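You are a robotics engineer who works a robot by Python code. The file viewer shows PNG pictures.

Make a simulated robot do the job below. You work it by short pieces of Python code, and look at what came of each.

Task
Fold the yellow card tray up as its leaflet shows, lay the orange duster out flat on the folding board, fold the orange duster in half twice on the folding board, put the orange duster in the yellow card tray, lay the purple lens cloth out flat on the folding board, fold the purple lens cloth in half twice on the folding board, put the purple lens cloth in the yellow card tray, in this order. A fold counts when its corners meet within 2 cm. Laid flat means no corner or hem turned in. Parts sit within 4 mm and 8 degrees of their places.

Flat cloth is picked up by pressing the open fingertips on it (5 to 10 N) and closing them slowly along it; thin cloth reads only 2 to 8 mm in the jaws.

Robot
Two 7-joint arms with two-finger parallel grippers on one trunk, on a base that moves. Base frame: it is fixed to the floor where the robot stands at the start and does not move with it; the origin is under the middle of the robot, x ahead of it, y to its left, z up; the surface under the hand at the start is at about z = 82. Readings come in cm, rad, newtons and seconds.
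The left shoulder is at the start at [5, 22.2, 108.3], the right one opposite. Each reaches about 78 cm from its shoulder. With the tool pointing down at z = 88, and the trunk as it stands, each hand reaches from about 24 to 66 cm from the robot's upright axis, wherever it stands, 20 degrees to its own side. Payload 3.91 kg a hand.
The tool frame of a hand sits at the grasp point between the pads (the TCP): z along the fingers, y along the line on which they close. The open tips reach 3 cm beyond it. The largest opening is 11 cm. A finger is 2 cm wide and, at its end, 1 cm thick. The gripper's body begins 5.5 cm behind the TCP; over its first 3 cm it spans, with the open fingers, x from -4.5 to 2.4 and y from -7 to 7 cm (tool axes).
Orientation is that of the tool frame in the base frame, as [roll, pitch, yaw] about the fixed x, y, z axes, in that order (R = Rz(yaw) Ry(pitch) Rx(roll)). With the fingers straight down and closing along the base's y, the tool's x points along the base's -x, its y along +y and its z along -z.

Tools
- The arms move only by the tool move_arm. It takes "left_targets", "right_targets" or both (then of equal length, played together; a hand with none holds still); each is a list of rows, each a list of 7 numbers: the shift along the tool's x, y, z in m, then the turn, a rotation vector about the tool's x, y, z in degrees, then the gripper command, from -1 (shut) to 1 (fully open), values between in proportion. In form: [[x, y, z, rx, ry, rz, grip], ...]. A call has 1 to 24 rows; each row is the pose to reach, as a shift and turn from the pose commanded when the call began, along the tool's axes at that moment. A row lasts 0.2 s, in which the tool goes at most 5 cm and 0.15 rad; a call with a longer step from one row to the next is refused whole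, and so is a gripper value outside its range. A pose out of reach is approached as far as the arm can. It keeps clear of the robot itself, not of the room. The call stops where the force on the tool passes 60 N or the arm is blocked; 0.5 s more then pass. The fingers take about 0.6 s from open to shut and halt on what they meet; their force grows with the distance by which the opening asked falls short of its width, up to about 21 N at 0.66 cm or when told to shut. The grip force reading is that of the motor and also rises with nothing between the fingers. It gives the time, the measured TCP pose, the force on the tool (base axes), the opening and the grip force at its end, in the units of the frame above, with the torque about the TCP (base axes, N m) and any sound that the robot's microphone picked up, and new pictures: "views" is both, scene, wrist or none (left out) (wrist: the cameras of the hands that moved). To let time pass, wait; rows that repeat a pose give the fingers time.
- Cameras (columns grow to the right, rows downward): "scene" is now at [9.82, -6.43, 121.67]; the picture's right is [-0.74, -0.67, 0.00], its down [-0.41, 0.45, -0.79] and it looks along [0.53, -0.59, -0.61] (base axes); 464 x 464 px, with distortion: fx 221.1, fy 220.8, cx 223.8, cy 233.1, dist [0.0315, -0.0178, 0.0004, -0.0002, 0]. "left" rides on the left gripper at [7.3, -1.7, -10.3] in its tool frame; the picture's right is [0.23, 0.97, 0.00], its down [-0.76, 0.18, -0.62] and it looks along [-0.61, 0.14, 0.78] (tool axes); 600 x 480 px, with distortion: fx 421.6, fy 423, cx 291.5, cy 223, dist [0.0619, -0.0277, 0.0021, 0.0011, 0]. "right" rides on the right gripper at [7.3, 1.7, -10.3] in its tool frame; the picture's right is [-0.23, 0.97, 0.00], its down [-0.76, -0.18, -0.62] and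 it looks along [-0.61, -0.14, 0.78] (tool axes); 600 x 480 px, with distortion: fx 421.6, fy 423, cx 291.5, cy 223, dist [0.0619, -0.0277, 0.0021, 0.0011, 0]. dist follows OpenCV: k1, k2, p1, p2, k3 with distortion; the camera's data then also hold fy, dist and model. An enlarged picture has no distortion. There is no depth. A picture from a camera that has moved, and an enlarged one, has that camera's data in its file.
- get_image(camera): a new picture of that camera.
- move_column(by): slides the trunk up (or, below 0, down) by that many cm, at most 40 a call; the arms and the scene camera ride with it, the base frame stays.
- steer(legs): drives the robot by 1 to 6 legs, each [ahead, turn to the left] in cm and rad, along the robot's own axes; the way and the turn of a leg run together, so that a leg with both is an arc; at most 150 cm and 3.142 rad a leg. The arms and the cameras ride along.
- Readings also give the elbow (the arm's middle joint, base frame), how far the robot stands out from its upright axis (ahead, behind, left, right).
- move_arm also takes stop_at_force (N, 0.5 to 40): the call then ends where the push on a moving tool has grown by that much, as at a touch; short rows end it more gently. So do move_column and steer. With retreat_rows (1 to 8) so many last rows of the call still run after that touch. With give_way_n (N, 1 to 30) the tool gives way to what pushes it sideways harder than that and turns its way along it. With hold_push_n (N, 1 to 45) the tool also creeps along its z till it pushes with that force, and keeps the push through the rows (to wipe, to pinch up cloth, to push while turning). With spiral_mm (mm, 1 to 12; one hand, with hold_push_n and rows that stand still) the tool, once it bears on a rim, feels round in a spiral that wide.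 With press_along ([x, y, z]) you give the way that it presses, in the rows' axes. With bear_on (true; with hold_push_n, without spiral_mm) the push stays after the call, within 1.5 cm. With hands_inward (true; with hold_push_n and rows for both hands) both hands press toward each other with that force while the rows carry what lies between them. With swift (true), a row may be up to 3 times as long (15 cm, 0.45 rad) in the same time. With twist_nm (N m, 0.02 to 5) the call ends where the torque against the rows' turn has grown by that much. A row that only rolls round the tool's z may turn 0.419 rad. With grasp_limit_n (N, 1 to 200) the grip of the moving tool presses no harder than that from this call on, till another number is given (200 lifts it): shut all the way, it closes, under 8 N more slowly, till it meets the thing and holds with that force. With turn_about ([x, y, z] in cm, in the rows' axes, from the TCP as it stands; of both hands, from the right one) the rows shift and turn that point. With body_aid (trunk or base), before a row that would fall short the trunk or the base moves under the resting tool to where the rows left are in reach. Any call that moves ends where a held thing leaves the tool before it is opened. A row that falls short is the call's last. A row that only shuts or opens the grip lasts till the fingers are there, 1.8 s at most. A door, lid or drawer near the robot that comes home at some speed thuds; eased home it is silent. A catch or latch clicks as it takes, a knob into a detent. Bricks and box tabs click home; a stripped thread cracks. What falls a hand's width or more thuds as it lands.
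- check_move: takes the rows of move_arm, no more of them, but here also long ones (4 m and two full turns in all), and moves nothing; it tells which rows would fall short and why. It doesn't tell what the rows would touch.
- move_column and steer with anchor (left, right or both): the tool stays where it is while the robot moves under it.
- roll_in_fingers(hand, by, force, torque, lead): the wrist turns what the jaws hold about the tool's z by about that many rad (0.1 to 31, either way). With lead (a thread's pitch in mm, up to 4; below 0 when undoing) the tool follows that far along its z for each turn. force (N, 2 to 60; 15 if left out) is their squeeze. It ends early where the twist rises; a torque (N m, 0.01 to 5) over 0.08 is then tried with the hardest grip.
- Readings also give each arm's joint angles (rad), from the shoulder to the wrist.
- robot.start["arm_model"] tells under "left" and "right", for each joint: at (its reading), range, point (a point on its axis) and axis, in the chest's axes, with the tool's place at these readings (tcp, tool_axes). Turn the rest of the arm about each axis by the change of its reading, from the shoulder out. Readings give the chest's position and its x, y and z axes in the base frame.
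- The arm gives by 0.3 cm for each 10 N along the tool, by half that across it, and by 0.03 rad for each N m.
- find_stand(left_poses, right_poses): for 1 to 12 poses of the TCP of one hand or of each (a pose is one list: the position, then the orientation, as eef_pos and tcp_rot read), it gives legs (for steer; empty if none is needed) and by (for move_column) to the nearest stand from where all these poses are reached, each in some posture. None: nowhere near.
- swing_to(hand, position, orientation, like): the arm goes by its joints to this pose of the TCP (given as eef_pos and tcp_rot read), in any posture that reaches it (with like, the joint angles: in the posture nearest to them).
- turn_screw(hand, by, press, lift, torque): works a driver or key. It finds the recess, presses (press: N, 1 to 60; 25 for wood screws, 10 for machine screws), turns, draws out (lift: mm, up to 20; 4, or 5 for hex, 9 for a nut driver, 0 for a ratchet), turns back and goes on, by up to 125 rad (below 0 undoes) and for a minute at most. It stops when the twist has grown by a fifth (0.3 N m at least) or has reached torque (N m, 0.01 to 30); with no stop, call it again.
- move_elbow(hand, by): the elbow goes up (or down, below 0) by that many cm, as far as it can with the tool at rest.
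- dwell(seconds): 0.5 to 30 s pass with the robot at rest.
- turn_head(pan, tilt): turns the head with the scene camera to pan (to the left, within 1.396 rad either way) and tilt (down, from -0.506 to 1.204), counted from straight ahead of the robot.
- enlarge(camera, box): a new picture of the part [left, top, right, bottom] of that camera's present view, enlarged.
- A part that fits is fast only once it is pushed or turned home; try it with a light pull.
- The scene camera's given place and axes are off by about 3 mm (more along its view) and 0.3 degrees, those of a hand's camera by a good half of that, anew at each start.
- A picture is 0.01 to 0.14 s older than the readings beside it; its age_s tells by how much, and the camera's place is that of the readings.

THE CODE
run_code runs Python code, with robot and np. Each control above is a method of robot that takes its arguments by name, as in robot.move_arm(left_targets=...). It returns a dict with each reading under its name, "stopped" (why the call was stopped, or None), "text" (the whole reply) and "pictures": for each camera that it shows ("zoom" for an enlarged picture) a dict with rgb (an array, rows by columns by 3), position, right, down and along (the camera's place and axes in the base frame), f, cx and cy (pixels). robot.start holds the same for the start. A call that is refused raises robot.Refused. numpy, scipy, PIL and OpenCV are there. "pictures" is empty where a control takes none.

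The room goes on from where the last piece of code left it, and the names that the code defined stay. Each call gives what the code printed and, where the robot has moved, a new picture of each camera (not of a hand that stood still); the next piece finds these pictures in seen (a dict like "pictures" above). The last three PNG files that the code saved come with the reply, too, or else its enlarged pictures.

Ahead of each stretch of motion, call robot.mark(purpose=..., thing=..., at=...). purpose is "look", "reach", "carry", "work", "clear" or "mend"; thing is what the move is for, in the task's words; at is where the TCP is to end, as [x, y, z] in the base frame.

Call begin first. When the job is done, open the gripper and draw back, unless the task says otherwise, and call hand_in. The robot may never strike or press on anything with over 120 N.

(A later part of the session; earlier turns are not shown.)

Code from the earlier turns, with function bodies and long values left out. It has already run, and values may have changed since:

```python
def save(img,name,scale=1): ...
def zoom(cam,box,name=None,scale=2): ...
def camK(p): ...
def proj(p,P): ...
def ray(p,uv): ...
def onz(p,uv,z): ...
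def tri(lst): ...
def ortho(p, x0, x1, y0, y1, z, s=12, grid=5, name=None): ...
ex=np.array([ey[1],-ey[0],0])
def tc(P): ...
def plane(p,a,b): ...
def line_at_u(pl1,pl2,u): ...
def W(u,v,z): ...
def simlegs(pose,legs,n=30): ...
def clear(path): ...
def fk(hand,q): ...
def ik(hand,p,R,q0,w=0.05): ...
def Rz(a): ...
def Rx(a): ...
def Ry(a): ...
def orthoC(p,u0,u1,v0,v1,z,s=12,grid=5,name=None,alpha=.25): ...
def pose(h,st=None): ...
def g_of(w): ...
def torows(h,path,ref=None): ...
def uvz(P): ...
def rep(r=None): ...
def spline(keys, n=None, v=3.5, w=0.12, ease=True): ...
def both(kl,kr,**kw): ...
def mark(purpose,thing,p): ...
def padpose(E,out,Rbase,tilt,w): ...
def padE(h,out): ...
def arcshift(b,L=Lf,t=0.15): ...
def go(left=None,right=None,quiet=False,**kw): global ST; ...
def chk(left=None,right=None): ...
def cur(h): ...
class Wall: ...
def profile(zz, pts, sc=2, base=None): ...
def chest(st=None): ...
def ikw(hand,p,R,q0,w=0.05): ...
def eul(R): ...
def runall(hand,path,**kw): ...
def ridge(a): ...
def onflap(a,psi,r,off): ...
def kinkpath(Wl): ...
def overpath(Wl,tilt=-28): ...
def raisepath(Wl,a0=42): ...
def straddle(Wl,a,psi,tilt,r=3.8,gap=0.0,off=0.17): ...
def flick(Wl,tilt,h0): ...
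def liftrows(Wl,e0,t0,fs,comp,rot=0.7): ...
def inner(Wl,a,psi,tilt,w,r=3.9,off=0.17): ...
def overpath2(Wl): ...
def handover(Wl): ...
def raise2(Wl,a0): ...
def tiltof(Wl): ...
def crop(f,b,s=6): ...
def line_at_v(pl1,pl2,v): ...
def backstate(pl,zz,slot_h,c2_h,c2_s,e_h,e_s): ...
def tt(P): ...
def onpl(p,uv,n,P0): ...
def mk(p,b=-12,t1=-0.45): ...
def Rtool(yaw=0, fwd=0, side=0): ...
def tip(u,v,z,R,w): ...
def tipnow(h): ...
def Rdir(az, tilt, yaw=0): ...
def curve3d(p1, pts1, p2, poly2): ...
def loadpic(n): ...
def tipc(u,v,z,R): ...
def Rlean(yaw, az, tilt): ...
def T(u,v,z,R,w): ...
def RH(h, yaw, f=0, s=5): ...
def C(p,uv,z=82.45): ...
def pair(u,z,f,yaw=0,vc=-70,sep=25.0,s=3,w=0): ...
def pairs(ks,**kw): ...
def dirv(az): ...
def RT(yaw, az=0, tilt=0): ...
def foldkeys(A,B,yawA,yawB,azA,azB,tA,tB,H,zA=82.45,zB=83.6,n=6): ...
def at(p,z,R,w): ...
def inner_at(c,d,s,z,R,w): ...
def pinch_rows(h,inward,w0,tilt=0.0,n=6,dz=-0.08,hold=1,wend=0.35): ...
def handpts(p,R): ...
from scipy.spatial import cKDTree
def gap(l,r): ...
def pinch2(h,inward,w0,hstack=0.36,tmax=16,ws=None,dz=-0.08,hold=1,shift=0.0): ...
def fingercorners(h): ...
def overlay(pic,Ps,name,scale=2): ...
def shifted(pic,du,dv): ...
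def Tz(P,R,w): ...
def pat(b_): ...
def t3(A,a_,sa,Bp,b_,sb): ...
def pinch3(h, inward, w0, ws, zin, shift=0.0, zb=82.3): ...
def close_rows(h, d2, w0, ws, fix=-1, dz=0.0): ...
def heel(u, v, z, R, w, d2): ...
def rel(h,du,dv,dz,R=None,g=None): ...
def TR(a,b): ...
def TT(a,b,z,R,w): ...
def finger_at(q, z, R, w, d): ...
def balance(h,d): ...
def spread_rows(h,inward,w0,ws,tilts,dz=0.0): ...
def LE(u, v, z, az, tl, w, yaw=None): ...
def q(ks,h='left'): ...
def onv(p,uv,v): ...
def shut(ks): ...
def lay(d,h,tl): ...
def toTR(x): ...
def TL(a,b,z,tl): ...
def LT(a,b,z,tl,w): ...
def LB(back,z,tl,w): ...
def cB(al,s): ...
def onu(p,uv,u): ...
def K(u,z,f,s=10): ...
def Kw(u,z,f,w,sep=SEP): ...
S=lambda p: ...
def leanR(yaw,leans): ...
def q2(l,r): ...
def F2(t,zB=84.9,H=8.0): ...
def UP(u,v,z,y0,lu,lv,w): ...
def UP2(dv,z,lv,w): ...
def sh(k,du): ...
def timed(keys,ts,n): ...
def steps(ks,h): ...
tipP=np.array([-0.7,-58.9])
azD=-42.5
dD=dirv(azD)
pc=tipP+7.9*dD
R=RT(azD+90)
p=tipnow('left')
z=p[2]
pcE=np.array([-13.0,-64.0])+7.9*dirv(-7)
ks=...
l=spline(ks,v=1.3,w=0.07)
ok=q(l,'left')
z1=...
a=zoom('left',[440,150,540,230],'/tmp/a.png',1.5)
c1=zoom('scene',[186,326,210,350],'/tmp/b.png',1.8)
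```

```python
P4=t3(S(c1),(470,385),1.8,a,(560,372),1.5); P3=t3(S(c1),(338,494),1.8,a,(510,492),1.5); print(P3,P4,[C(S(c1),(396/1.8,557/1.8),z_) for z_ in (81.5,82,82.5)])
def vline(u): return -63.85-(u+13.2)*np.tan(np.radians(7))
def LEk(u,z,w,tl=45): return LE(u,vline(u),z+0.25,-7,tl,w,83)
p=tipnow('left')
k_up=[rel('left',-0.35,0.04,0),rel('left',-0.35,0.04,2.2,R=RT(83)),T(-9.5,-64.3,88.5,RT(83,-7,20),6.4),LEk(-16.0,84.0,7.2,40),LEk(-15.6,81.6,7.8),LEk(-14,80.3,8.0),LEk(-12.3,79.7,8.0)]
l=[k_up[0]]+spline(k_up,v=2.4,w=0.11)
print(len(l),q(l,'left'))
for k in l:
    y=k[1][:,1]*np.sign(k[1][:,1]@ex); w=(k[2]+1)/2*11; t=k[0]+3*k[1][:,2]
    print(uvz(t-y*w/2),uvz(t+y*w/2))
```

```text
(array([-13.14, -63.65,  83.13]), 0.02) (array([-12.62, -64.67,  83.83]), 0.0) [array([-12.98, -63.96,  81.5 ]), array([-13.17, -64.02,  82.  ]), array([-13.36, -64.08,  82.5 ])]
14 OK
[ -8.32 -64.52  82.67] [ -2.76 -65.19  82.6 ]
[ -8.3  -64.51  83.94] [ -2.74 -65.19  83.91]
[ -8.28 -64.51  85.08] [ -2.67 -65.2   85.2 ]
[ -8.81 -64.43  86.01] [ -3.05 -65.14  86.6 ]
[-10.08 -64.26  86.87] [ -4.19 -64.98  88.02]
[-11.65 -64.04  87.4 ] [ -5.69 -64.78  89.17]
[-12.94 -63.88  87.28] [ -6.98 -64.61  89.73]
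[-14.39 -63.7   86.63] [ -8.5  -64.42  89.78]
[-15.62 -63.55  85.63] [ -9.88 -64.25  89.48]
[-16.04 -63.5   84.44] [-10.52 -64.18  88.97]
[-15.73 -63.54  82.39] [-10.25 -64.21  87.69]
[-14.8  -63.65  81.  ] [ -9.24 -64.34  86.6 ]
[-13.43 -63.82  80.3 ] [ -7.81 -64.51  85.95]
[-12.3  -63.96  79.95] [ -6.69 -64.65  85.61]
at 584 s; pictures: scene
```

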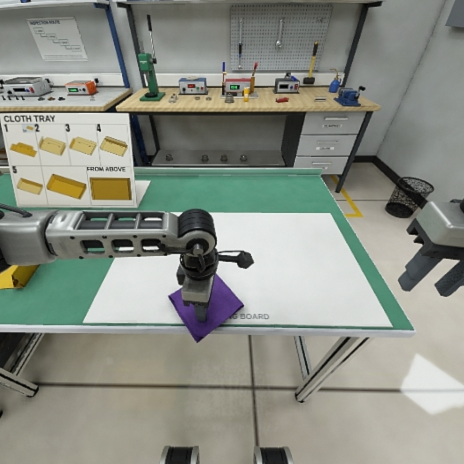

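```python
mark('reach','open corner of the folded purple lens cloth',l[-1][0])
go(l,None)
a=zoom('left',[100,20,500,340],'/tmp/a.png',1.5)
pl=robot.get_image(camera='left')['pictures']['left']
print(tipnow('left'))
```

```text
t 588.1 stopped None
  left uvz [-11.59 -63.98  84.85] rot [-36.1 -32.   78.2] F [ 1.1  0.2 -0.3] T [-0.   -0.04 -0.01] open 7.93 gf 0.1
  right uvz [-12.36 -98.08 103.8 ] rot [-0.2 -0.3 -9.9] F [-0.   0.2 -0.4] T [-0.02  0.01 -0.04] open 3.86 gf 0.0
   ["left joints allow a turn about the tool's z of: [4.189, -2.269]"]
[ -9.51 -64.24  82.7 ]
at 588 s; pictures: scene, left, a.png
```

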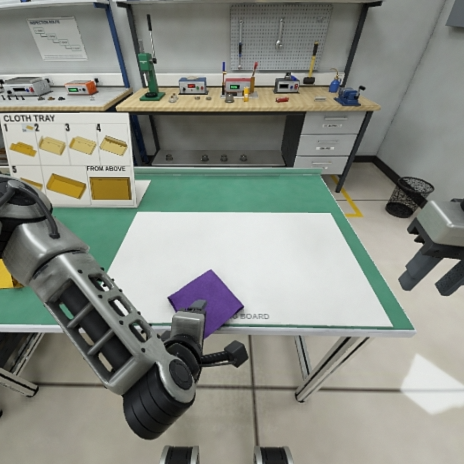

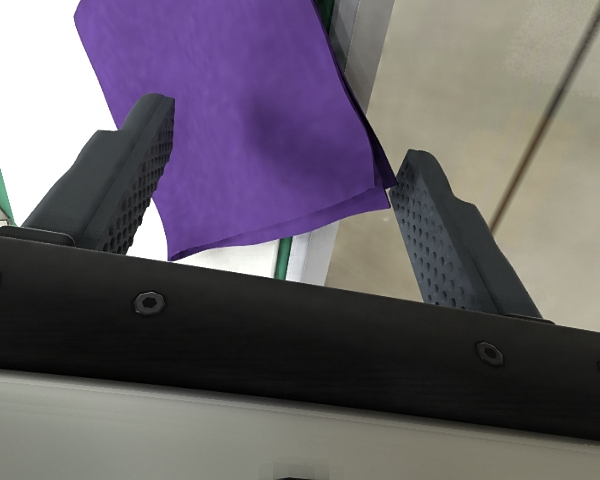

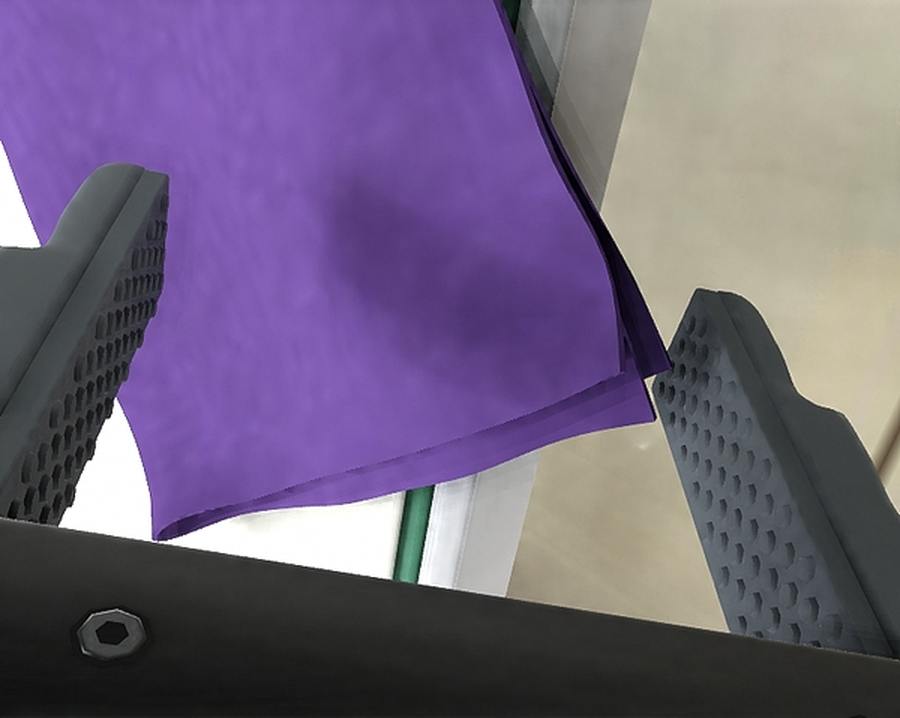

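```python
l=[LEk(-11.55,79.6,7.9),LEk(-11.15,80.0,7.3),LEk(-11.1,80.8,6.0),LEk(-11.0,81.5,4.7),LEk(-10.85,82.1,3.4),LEk(-10.7,82.6,2.3),LEk(-10.6,83.0,1.3)]+shut([LEk(-10.55,83.2,0.5)]*3)
ok=q(l,'left'); print(ok)
if ok=='OK':
    go(l,None,grasp_limit_n=200)
    a=zoom('left',[150,20,450,260],'/tmp/a.png',1.5)
    print(tipnow('left'))
```

```text
OK
t 590.3 stopped None
  left uvz [-12.54 -63.97  85.81] rot [-36.3 -32.2  78.2] F [-0.5  1.   2.6] T [-0.02 -0.11  0.03] open 0.47 gf 21.1
  right uvz [-12.36 -98.08 103.8 ] rot [-0.2 -0.3 -9.9] F [-0.2  0.6 -0.3] T [-0.01  0.03  0.02] open 3.86 gf 0.1
   ["left joints allow a turn about the tool's z of: [4.189, -2.269]"]
[-10.45 -64.23  83.67]
at 590 s; pictures: scene, left, a.png
```

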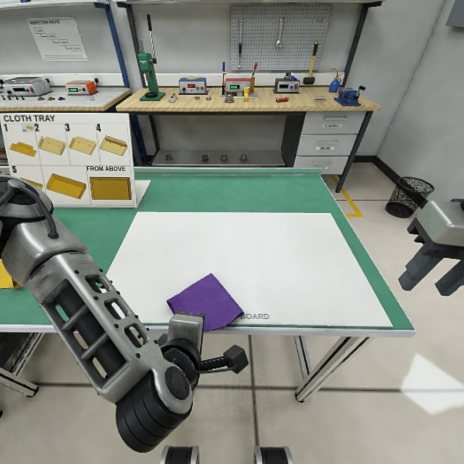

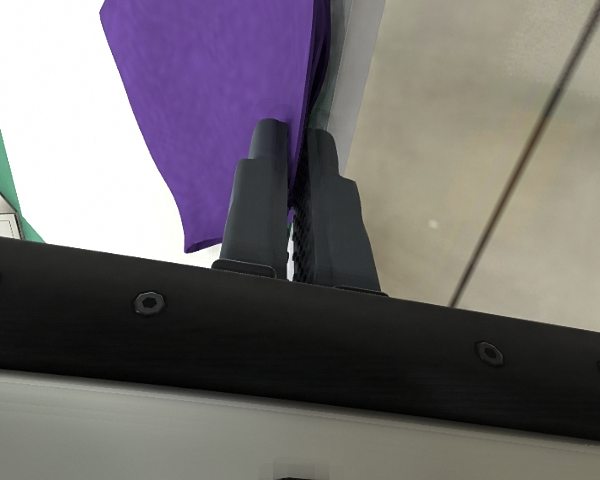

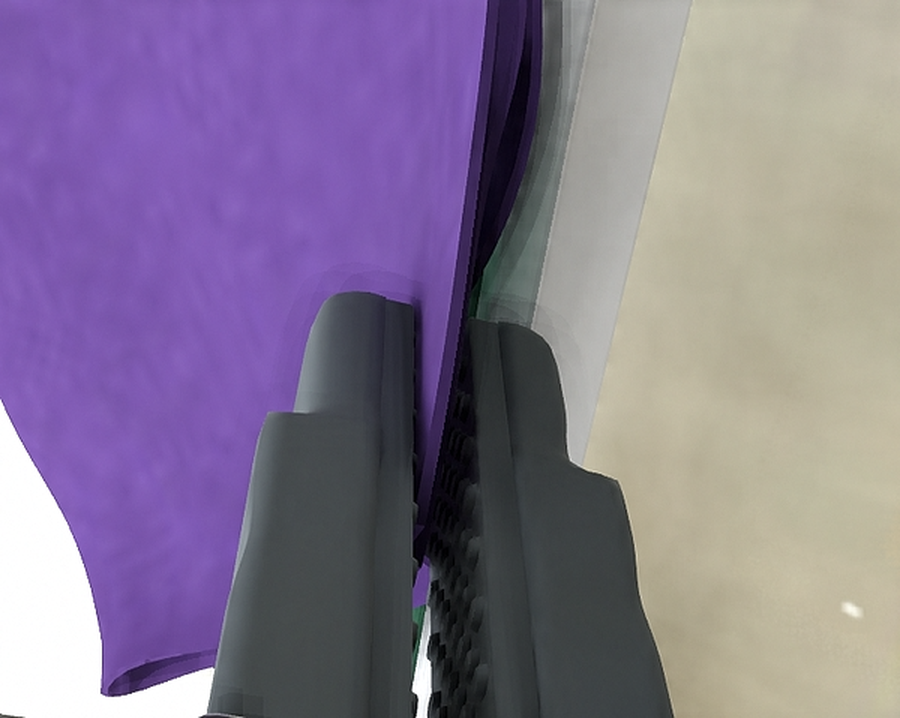

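```python
Rg=RT(83,-7,45); p=tipnow('left')
l=shut(spline([cur('left'),T(-9.6,-64.35,86.3,Rg,0),T(-7.6,-64.6,89.5,Rg,0)],v=1.8))
ok=q(l,'left'); print(len(l),ok)
if ok=='OK':
    mark('carry','folded purple lens cloth',l[-1][0])
    go(l,None,grasp_limit_n=200)
    a=zoom('left',[120,0,480,288],'/tmp/a.png',1.5)
    z1=zoom('scene',[150,240,260,350],'/tmp/b.png',1.5)
```

```text
6 OK
t 592.0 stopped None
  left uvz [ -9.73 -64.39  91.42] rot [-36.3 -32.   78.3] F [-0.7 -0.2  0. ] T [0.01 0.03 0.  ] open 0.45 gf 21.3
  right uvz [-12.35 -98.08 103.81] rot [-0.2 -0.3 -9.9] F [0.6 0.1 0.4] T [ 0.01  0.02 -0.01] open 3.86 gf 0.0
   ["left joints allow a turn about the tool's z of: [2.443, -2.793]"]
at 592 s; pictures: scene, left, a.png, b.png
```

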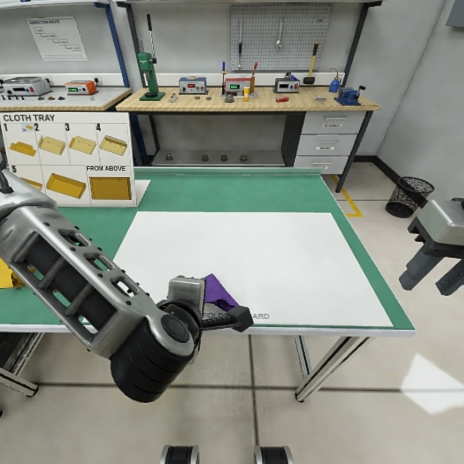

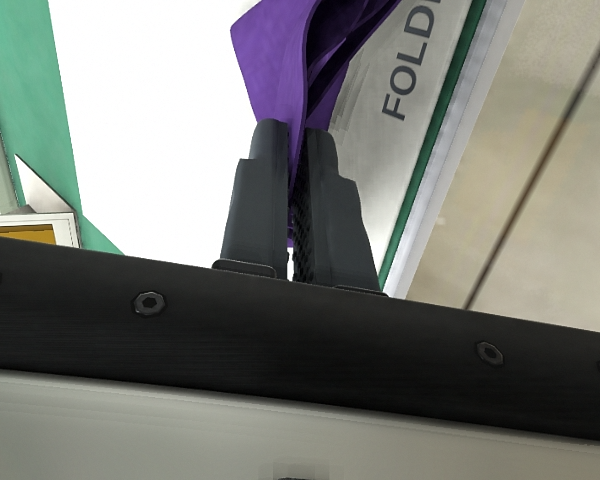

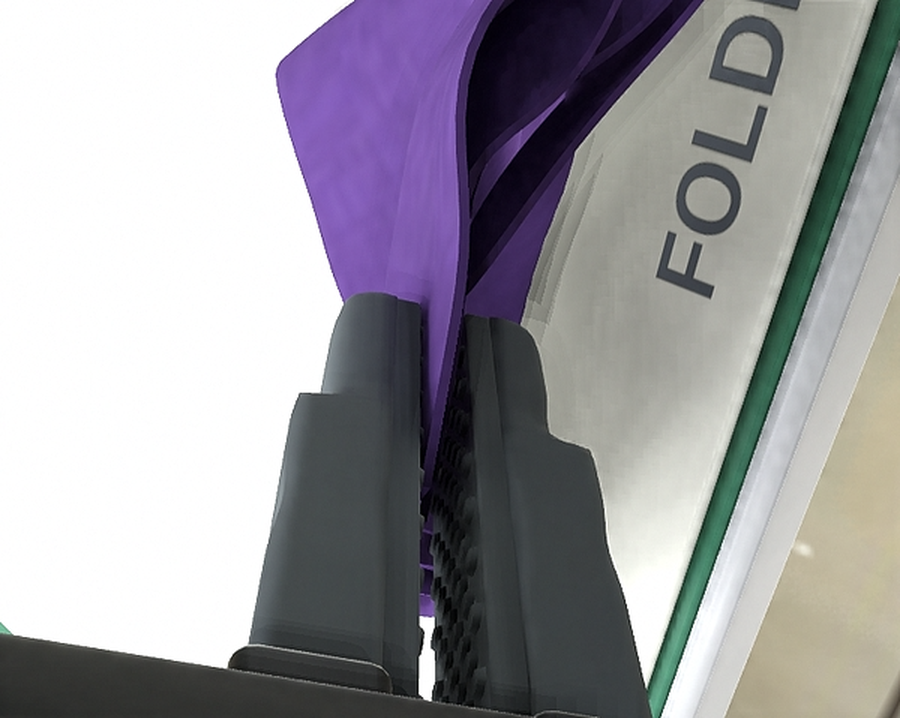

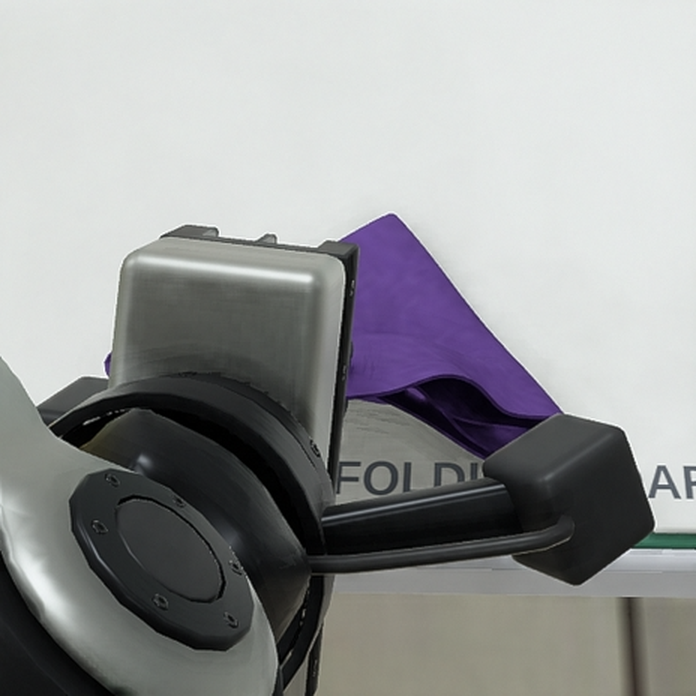

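```python
ST=robot.turn_head(pan=0.85,tilt=0.6)
ps=ST['pictures']['scene']
uv=proj(ps,np.array([W(*TR(a_,b_),82.3) for a_,b_ in [(0,-16.4),(19,-16.4),(0,17.2),(19,17.2)]])); print(uv)
zz=zoom('scene',[150,160,290,300],'/tmp/a.png',2)
orthoC(S(zz),-6,22,-22,20,82.6,s=22,name='/tmp/o.png');
```

```text
[[208.36694548 255.9197821 ]
 [245.10721816 232.9075781 ]
 [154.17961372 219.60927274]
 [190.0573789  204.80995441]]
at 594 s; pictures: scene, a.png, o.png
```

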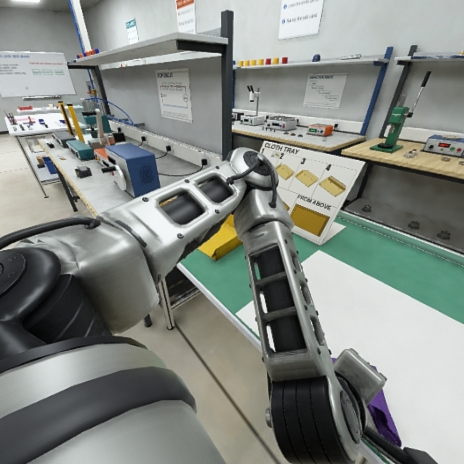

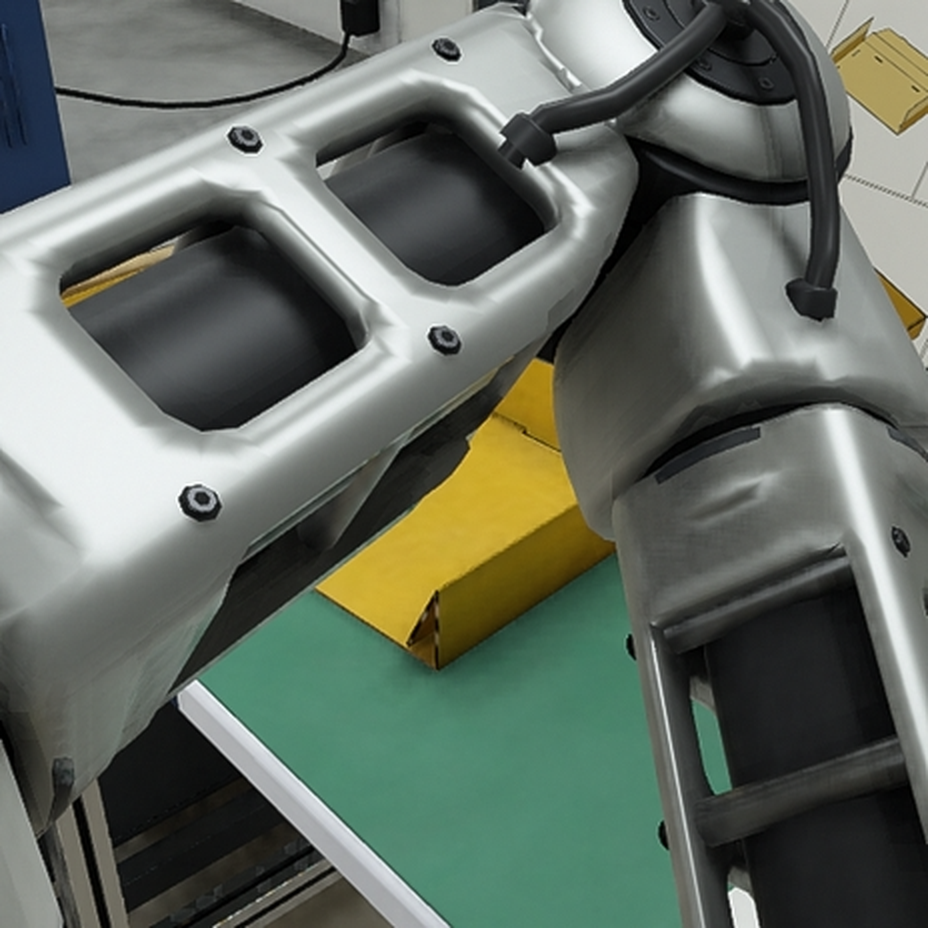

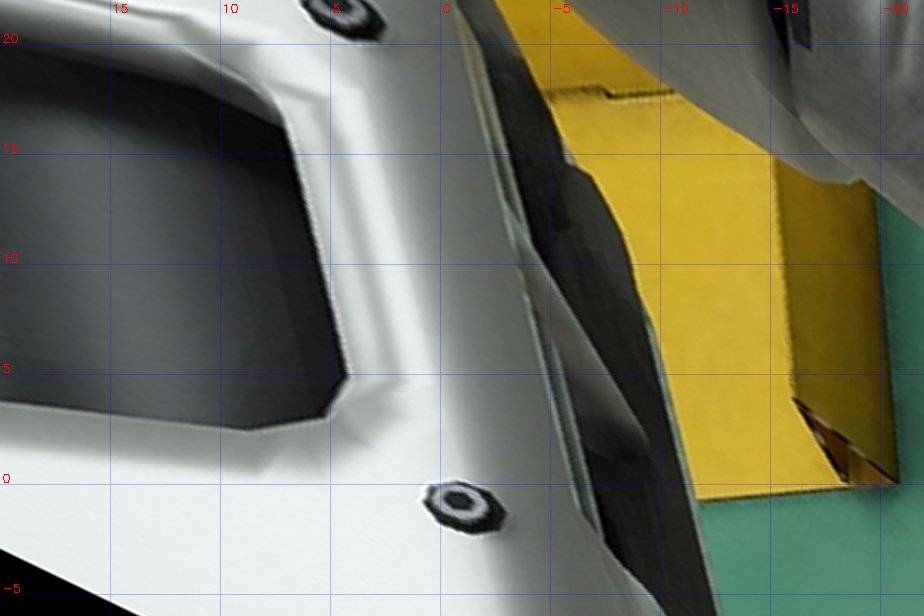

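```python
def handcloud(k):
    p,R,g=k; w=max((g+1)/2*11,0.45); pts=[]
    def box(x0,x1,y0,y1,z0,z1,n=(7,7,9)):
        return np.array(np.meshgrid(np.linspace(x0,x1,n[0]),np.linspace(y0,y1,n[1]),np.linspace(z0,z1,n[2]))).reshape(3,-1).T
    for sg in (1,-1):
        pts+= [box(-1,1,sg*w/2,sg*(w/2+1.0),1.7,3),box(-1.15,1.15,sg*w/2,sg*(w/2+1.5),-1.5,1.7),box(-1.4,1.4,sg*w/2,sg*(w/2+2.1),-5.5,-1.5)]
    pts+=[box(-2.4,2.4,-7,7,-12.5,-5.5,(9,29,9)),box(-4.5,-2.4,-2.8,2.8,-12.5,-6),box(5,9.6,-4,4,-12.6,-8)]
    return p+np.vstack(pts)@R.T
wp=[]
for a_ in np.arange(-0.2,19.3,0.3):
    for t in np.linspace(0,1,15):
        wp+=[W(*TR(a_,-16.5-2.1*t),82.25+5.1*t),W(*TR(a_,-19.3),82.0+5.35*t)]
wall=cKDTree(np.array(wp))
def clr(k):
    c=handcloud(k); return round(float(wall.query(c)[0].min()),2),round(float(c[:,2].min()),2)
def RG(tl,az=49.5): return RT(az+90,az,tl)
cor=np.array([2.2,-14.3]); dg=np.array([0.707,0.707])
fin=cor+2.8*dg
for s,z,tl in [(7.5,97,44),(5,92,44),(2.5,87.5,45),(0.8,84.8,46),(0,83.6,46)]:
    k=TT(*(fin+s*dg),z,RG(tl),0); print(s,z,clr(k),q([k],'left')[:20])
def LEt(ab,z,w,tl=46,az=49.5): p=TR(*ab); return LE(p[0],p[1],z,az,tl,w,az+90)
for da,db,z,w in [(0,0,83.4,1.5),(0,0,83.3,3),(-1,-0.3,83.3,3.5),(-2,-0.6,83.3,3.5),(-3,-0.9,83.3,3.5),(-3.6,-1.1,83.3,3.5),(-4.2,-1.1,85,3.5)]:
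    k=LEt(fin-0.15*dg+np.array([da,db]),z,w); print(da,db,clr(k),q([k],'left')[:20])
```

```text
7.5 97 (11.11, 96.15) OK
5 92 (5.91, 91.15) OK
2.5 87.5 (1.28, 86.63) OK
0.8 84.8 (0.43, 83.92) OK
0 83.6 (0.17, 82.72) OK
0 0 (0.15, 82.68) OK
0 0 (0.07, 82.58) OK
-1 -0.3 (0.13, 82.58) OK
-2 -0.6 (0.25, 82.58) OK
-3 -0.9 (0.86, 82.58) OK
-3.6 -1.1 (0.93, 82.58) OK
-4.2 -1.1 (1.76, 84.28) OK
at 594 s; pictures: scene
```

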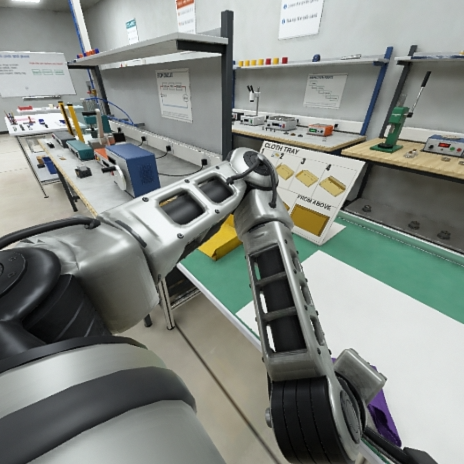

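```python
for cor,rot in [((1.4,-13.7),0),((1.4,-13.7),5),((1.5,-13.6),8),((1.8,-13.5),10),((1.2,-13.5),6)]:
    cor=np.array(cor); an=45-rot; dg=dirv(an); az_=an+4.5; fin=cor+2.8*dg
    out=[clr(TT(*(fin+s*dg),z,RG(tl,az_),0))[0] for s,z,tl in [(5,92,44),(2.5,87.5,45),(0.8,84.8,46),(0,83.6,46)]]
    bd=dirv(an-18)
    out+=[clr(LEt(fin-0.15*dg-s*bd,z,w,46,az_))[0] for s,z,w in [(0,83.3,3),(1,83.3,3.5),(2,83.3,3.5),(3.3,83.3,3.5)]]
    print(cor,rot,out,'corners',np.round(cor+12.7*dirv(-rot),1),np.round(cor+12.7*dirv(90-rot),1),np.round(cor+18*dg,1))
```

```text
[  1.4 -13.7] 0 [5.98, 1.4, 0.67, 0.53, 0.45, 0.79, 0.82, 1.16] corners [ 14.1 -13.7] [ 1.4 -1. ] [14.1 -1. ]
[  1.4 -13.7] 5 [5.99, 1.7, 1.06, 0.83, 0.71, 1.01, 1.17, 1.37] corners [ 14.1 -14.8] [ 2.5 -1. ] [15.2 -2.1]
[  1.5 -13.6] 8 [6.02, 1.86, 1.17, 0.96, 0.86, 1.2, 1.35, 1.56] corners [ 14.1 -15.4] [ 3.3 -1. ] [15.9 -2.8]
[  1.8 -13.5] 10 [6.05, 1.75, 1.08, 0.87, 0.81, 1.32, 1.36, 1.66] corners [ 14.3 -15.7] [ 4. -1.] [16.5 -3.2]
[  1.2 -13.5] 6 [6.04, 1.95, 1.26, 1.07, 0.97, 1.28, 1.51, 1.64] corners [ 13.8 -14.8] [ 2.5 -0.9] [15.2 -2.2]
at 594 s; pictures: none, as the robot has not moved
```

```python
cor=np.array([1.4,-13.7]); rot=6; an=45-rot; dg=dirv(an); azT=an+4.5; fin=cor+2.8*dg; bd=dirv(an-18)
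print([clr(TT(*(fin+s*dg),z,RG(tl,azT),0))[0] for s,z,tl in [(5,92,42),(2.5,87.5,41),(0.8,84.8,40),(0,83.7,40)]],[clr(LEt(fin-0.15*dg-s*bd,z,w,40,azT))[0] for s,z,w in [(0,83.4,3),(1,83.4,3.5),(2,83.4,3.5),(3.3,83.4,3.5)]])
ks=[cur('left'),T(-4.5,-64.8,94.5,RT(83,-7,44),0),T(-1,-62,101,RT(87,-3,43),0),T(3,-48,104,RT(102,12,42),0),T(7,-25,103.5,RT(123,33,42),0),TT(*(fin+8.5*dg),101.5,RG(42,azT),0)]
l=shut(spline(ks,v=3.9))
ok=q(l[:24],'left'); print(len(l),ok)
if ok=='OK' and len(l)<=24:
    mark('carry','folded purple lens cloth to the yellow card tray',l[-1][0])
    go(l,None,grasp_limit_n=200)
    zz=zoom('scene',[150,140,290,280],'/tmp/a.png',2)
```

```text
[6.38, 2.33, 1.51, 1.2] [1.09, 1.39, 1.36, 1.53]
23 OK
t 598.6 stopped None
  left uvz [  8.07  -8.32 103.47] rot [-20.2 -48.2 126.1] F [-0.2  0.8  0.9] T [ 0.01  0.   -0.04] open 0.44 gf 21.2
  right uvz [-12.35 -98.07 103.81] rot [-0.2 -0.3 -9.9] F [ 0.3 -0.2  0.5] T [0.   0.03 0.  ] open 3.86 gf 0.1
   ["left joints allow a turn about the tool's z of: [2.269, -3.665]"]
at 599 s; pictures: scene, left, a.png
```

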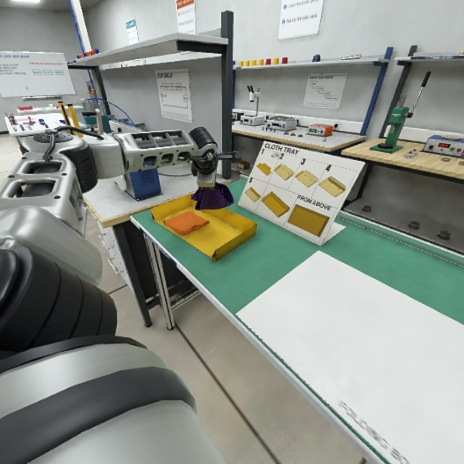

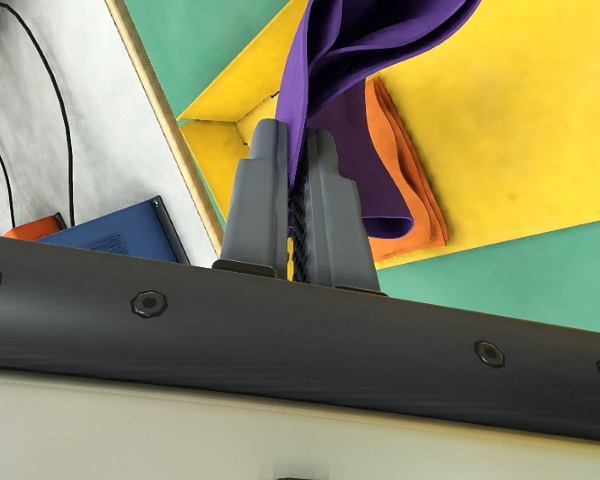

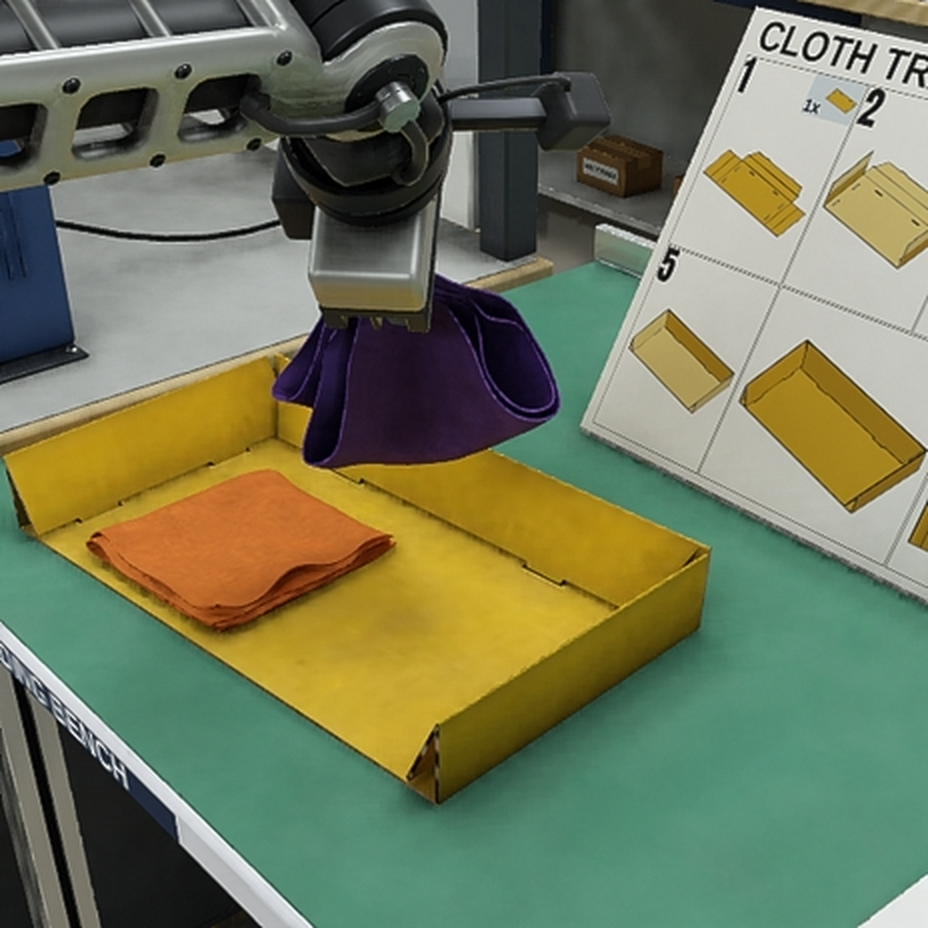

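```python
a=zoom('left',[200,0,520,256],'/tmp/a.png',1.5)
c1=zoom('scene',[185,170,241,226],'/tmp/b.png',2)
```

```text
at 600 s; pictures: a.png, b.png
```

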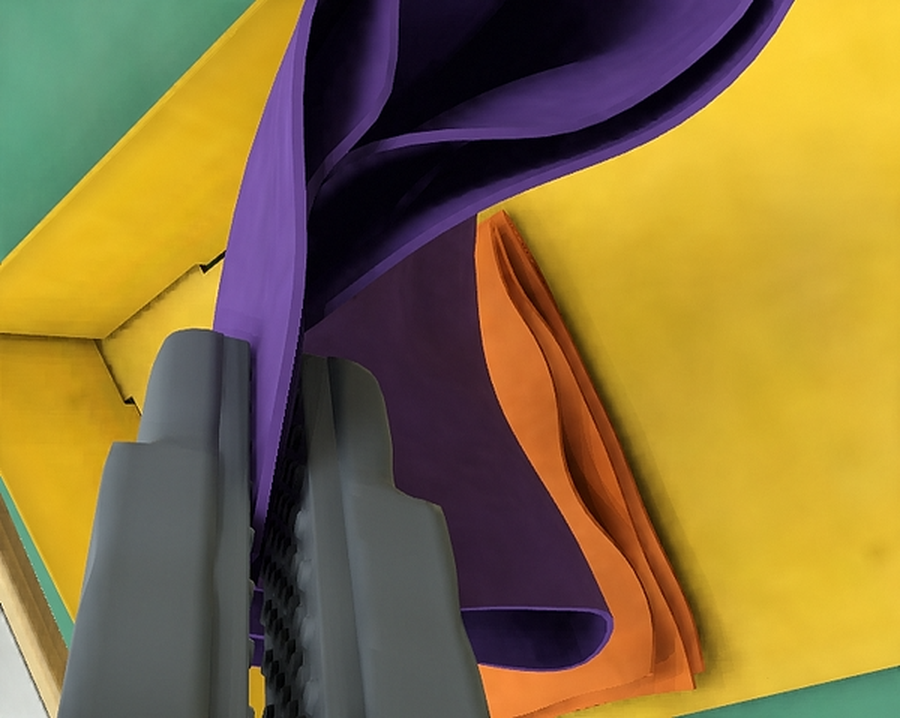

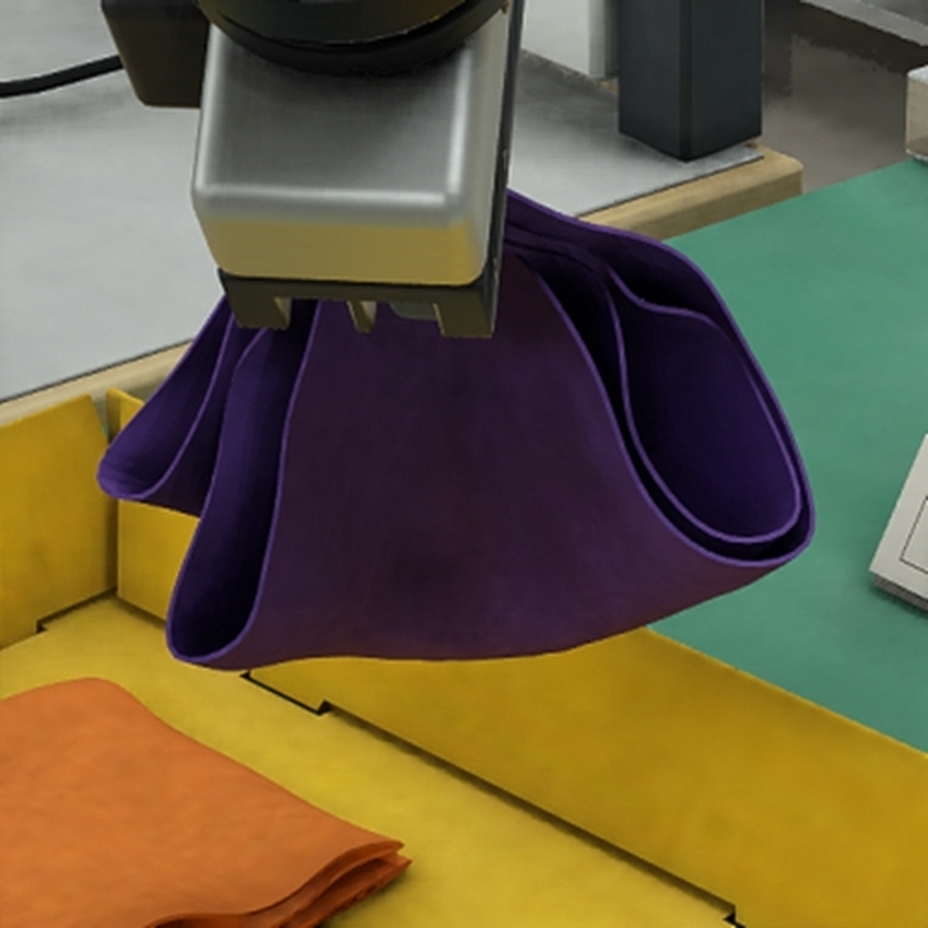

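```python
S2=lambda p: shifted(p,0,0.7)
P=t3(S2(c1),(205,667),2,a,(610,625),1.5); print('lower crease corner',P,toTR(P[0]))
print('tips',toTR(tipnow('left')))
print('duster L1 tip check',t3(S2(zz),(222,632),2,a,(697,688),1.5))
tp=tipnow('left')
def ray_sphere(p,px,c,r):
    A=C(p,px,80.0); B=C(p,px,100.0); d=(A-B)/np.linalg.norm(A-B); m=B-c; b=m@d; disc=b*b-(m@m-r*r)
    if disc<0: return ('miss',np.sqrt(m@m-b*b))
    return [np.round(toTR(B+d*t),1) for t in (-b-np.sqrt(disc),-b+np.sqrt(disc))]
print('spine corner',ray_sphere(S2(c1),(805/2,535/2),tp,10.3))
print('upper crease corner',ray_sphere(S2(c1),(105/2,485/2),tp,10.8))
print('lower crease corner',ray_sphere(S2(c1),(205/2,667/2),tp,10.8))
print('bottom mid',ray_sphere(S2(c1),(520/2,655/2),tp,14.5))
```

```text
lower crease corner (array([ 4.06, -5.92, 93.71]), 0.0) [ 5.1 -5.2 93.7]
tips [ 10.4  -6.7 101.2]
duster L1 tip check (array([-0.56, -1.78, 83.41]), 0.48)
spine corner [array([ 10.9, -16.6,  98.6]), array([ 16.9, -11.3,  94.7])]
upper crease corner [array([-1.00e-01, -9.30e+00,  1.01e+02]), array([ 7.9,  1.5, 94.6])]
lower crease corner [array([  1.1, -10.3,  97.2]), array([ 7.2, -2.5, 91.8])]
bottom mid [array([  1.7, -18.3, 100.1]), array([16.5, -2.7, 88.7])]
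at 600 s; pictures: none, as the robot has not moved
```

```python
ks=[cur('left'),TT(10.7,-6.2,96.2,RG(44,azT),0),TT(9.8,-6.6,94.0,RG(45,azT),0),TT(8.0,-7.5,91.6,RG(45,azT),0)]
l=shut(spline(ks,v=1.9))
ok=q(l,'left'); print(len(l),ok,[clr(k)[0] for k in l])
if ok=='OK':
    mark('carry','folded purple lens cloth into the yellow card tray',TT(*fin,83.7,RG(40,azT),0)[0])
    go(l,None,grasp_limit_n=200)
    c1=zoom('scene',[165,180,255,270],'/tmp/b.png',2)
```

```text
8 OK [15.12, 13.78, 12.25, 10.65, 9.02, 7.65, 6.56, 5.8]
t 602.0 stopped None
  left uvz [ 5.81 -9.49 93.61] rot [-21.4 -51.6 125.1] F [ 0.2 -0.1 -0.4] T [ 0.02  0.   -0.02] open 0.44 gf 21.0
  right uvz [-12.36 -98.08 103.8 ] rot [-0.2 -0.3 -9.9] F [ 0.1  0.1 -0.6] T [ 0.01 -0.03  0.04] open 3.86 gf 0.1
   ["left joints allow a turn about the tool's z of: [2.793, -3.316]"]
at 602 s; pictures: scene, left, b.png
```

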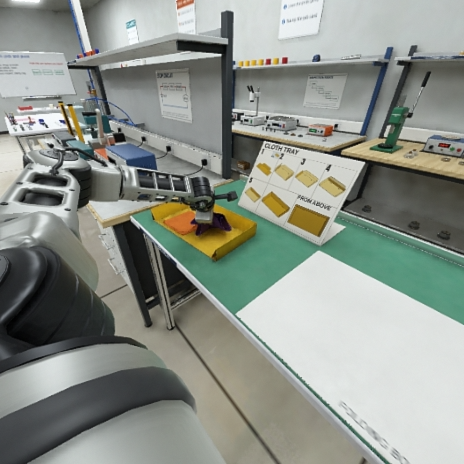

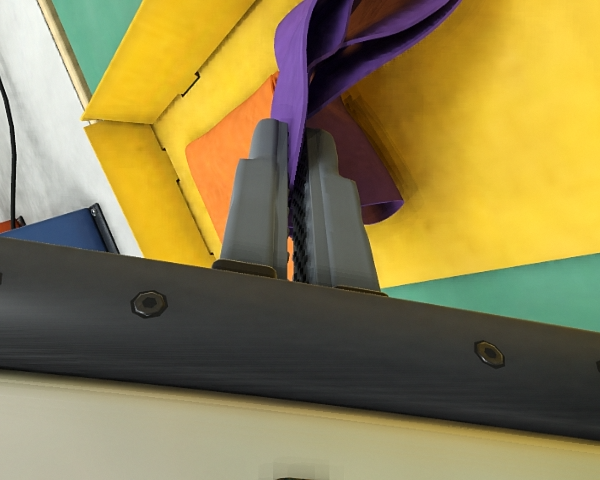

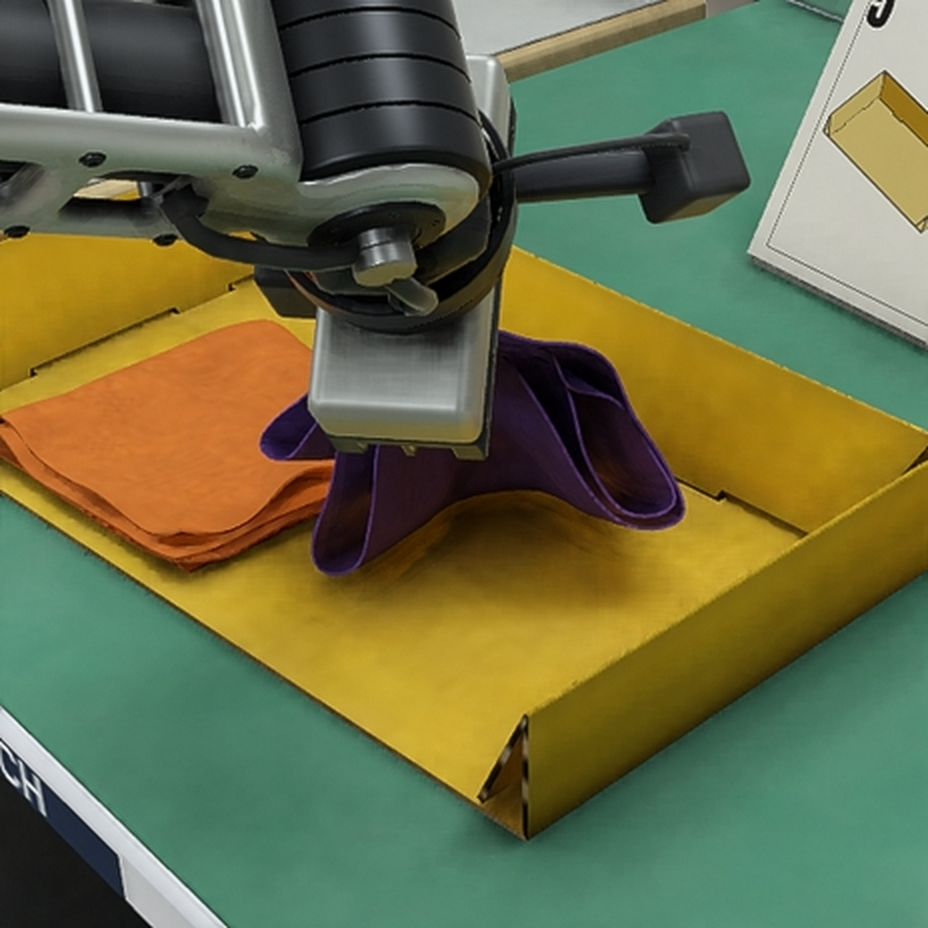

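```python
a=zoom('left',[260,0,520,260],'/tmp/a.png',1.5); print(a['rgb'].shape)
pl=robot.get_image(camera='left')['pictures']['left']
P=t3(S2(c1),(335,574),2,pl,(403,205),1); print('lower crease corner',P,toTR(P[0]))
tp=tipnow('left'); print(toTR(tp))
print('spine corner',ray_sphere(S2(c1),(680/2,515/2),tp,10.3), ray_sphere(pl,(455,8),tp,10.3))
print('upper crease corner',ray_sphere(S2(c1),(263/2,447/2),tp,10.3))
print('lower crease corner',ray_sphere(S2(c1),(335/2,574/2),tp,10.3),ray_sphere(pl,(403,205),tp,10.3))
print('floor at arch',toTR(C(S2(c1),(510/2,490/2),82.4)),toTR(C(S2(c1),(420/2,530/2),82.4)))
print('duster L1 tip',toTR(C(S2(c1),(190/2,570/2),82.4)),'inner wall end',toTR(C(S2(c1),(481/2,797/2),82.3)),'outer',toTR(C(S2(c1),(528/2,838/2),82.0)),'top',toTR(C(S2(c1),(525/2,715/2),87.3)))
```

```text
(479, 600, 3)
lower crease corner (array([ 3.1 , -6.24, 83.63]), 0.03) [ 4.1 -5.5 83.6]
[ 8.1 -7.6 91.5]
spine corner [array([  8.7, -17.7,  89.6]), array([ 14. , -12.9,  84.9])] [array([  7.6, -16.4,  96.8]), array([ 11.3, -10.8,  82.2])]
upper crease corner [array([-1.7, -9.9, 93.4]), array([ 5.8,  0.5, 85.6])]
lower crease corner [array([ -0.9, -12. ,  89.3]), array([ 5.3, -3.9, 82.3])] [array([  5.8, -15.4,  97.8]), array([ 4. , -4.7, 82.5])]
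floor at arch [13.5 -4.5 82.4] [ 9.3 -4.1 82.4]
duster L1 tip [ 1.6 -0.  82.4] inner wall end [  0.5 -16.8  82.3] outer [  0.4 -19.1  82. ] top [  0.1 -19.4  87.3]
at 602 s; pictures: a.png
```

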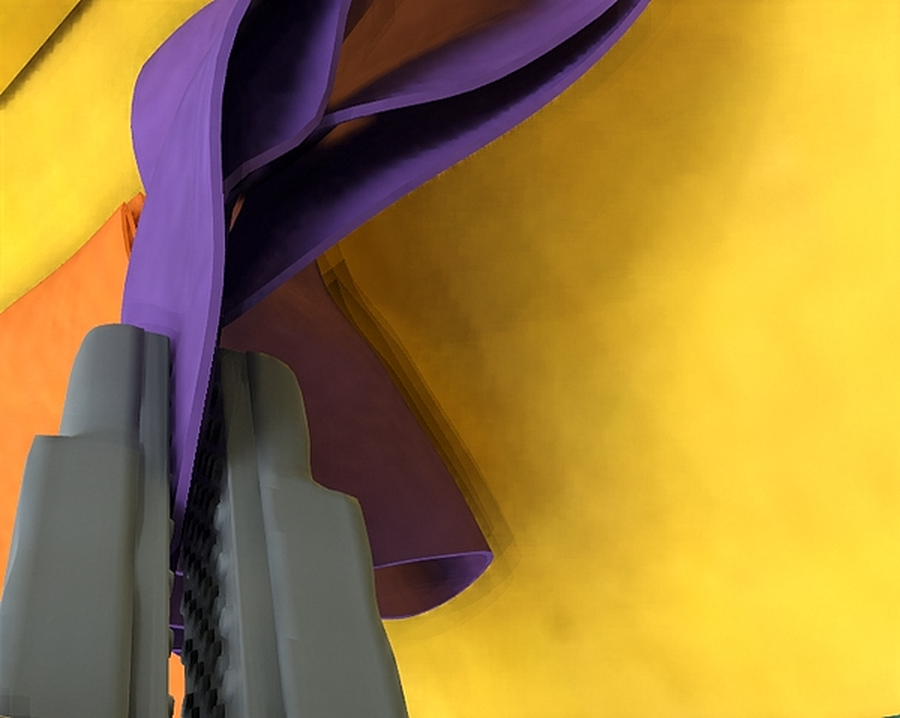

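```python
ks=[cur('left')]+[TT(a_,b_,z_,RG(tl,azT),0) for a_,b_,z_,tl in [(7.5,-5.8,92.2,45),(6.7,-4.8,91.7,45),(5.7,-5.7,90.4,45),(4.8,-8.1,88.8,45),(4.2,-10.2,86.8,44)]]
l=shut(spline(ks,v=1.25))
ok=q(l,'left'); print(len(l),ok,[clr(k)[0] for k in l])
if ok=='OK':
    go(l,None,grasp_limit_n=200)
    c1=zoom('scene',[160,185,250,275],'/tmp/b.png',2)
```

```text
12 OK [6.37, 6.9, 7.34, 7.36, 6.54, 5.63, 4.74, 3.92, 3.31, 2.91, 2.67, 2.47]
t 605.1 stopped None
  left uvz [  2.21 -12.45  88.83] rot [-21.1 -50.5 125.1] F [-0.1 -0.  -0.1] T [ 0.05  0.04 -0.03] open 0.44 gf 21.0
  right uvz [-12.35 -98.08 103.8 ] rot [-0.2 -0.3 -9.9] F [-0.2 -0.4  0.8] T [-0.02  0.03  0.01] open 3.86 gf 0.1
   ["left joints allow a turn about the tool's z of: [2.967, -3.142]"]
at 605 s; pictures: scene, left, b.png
```

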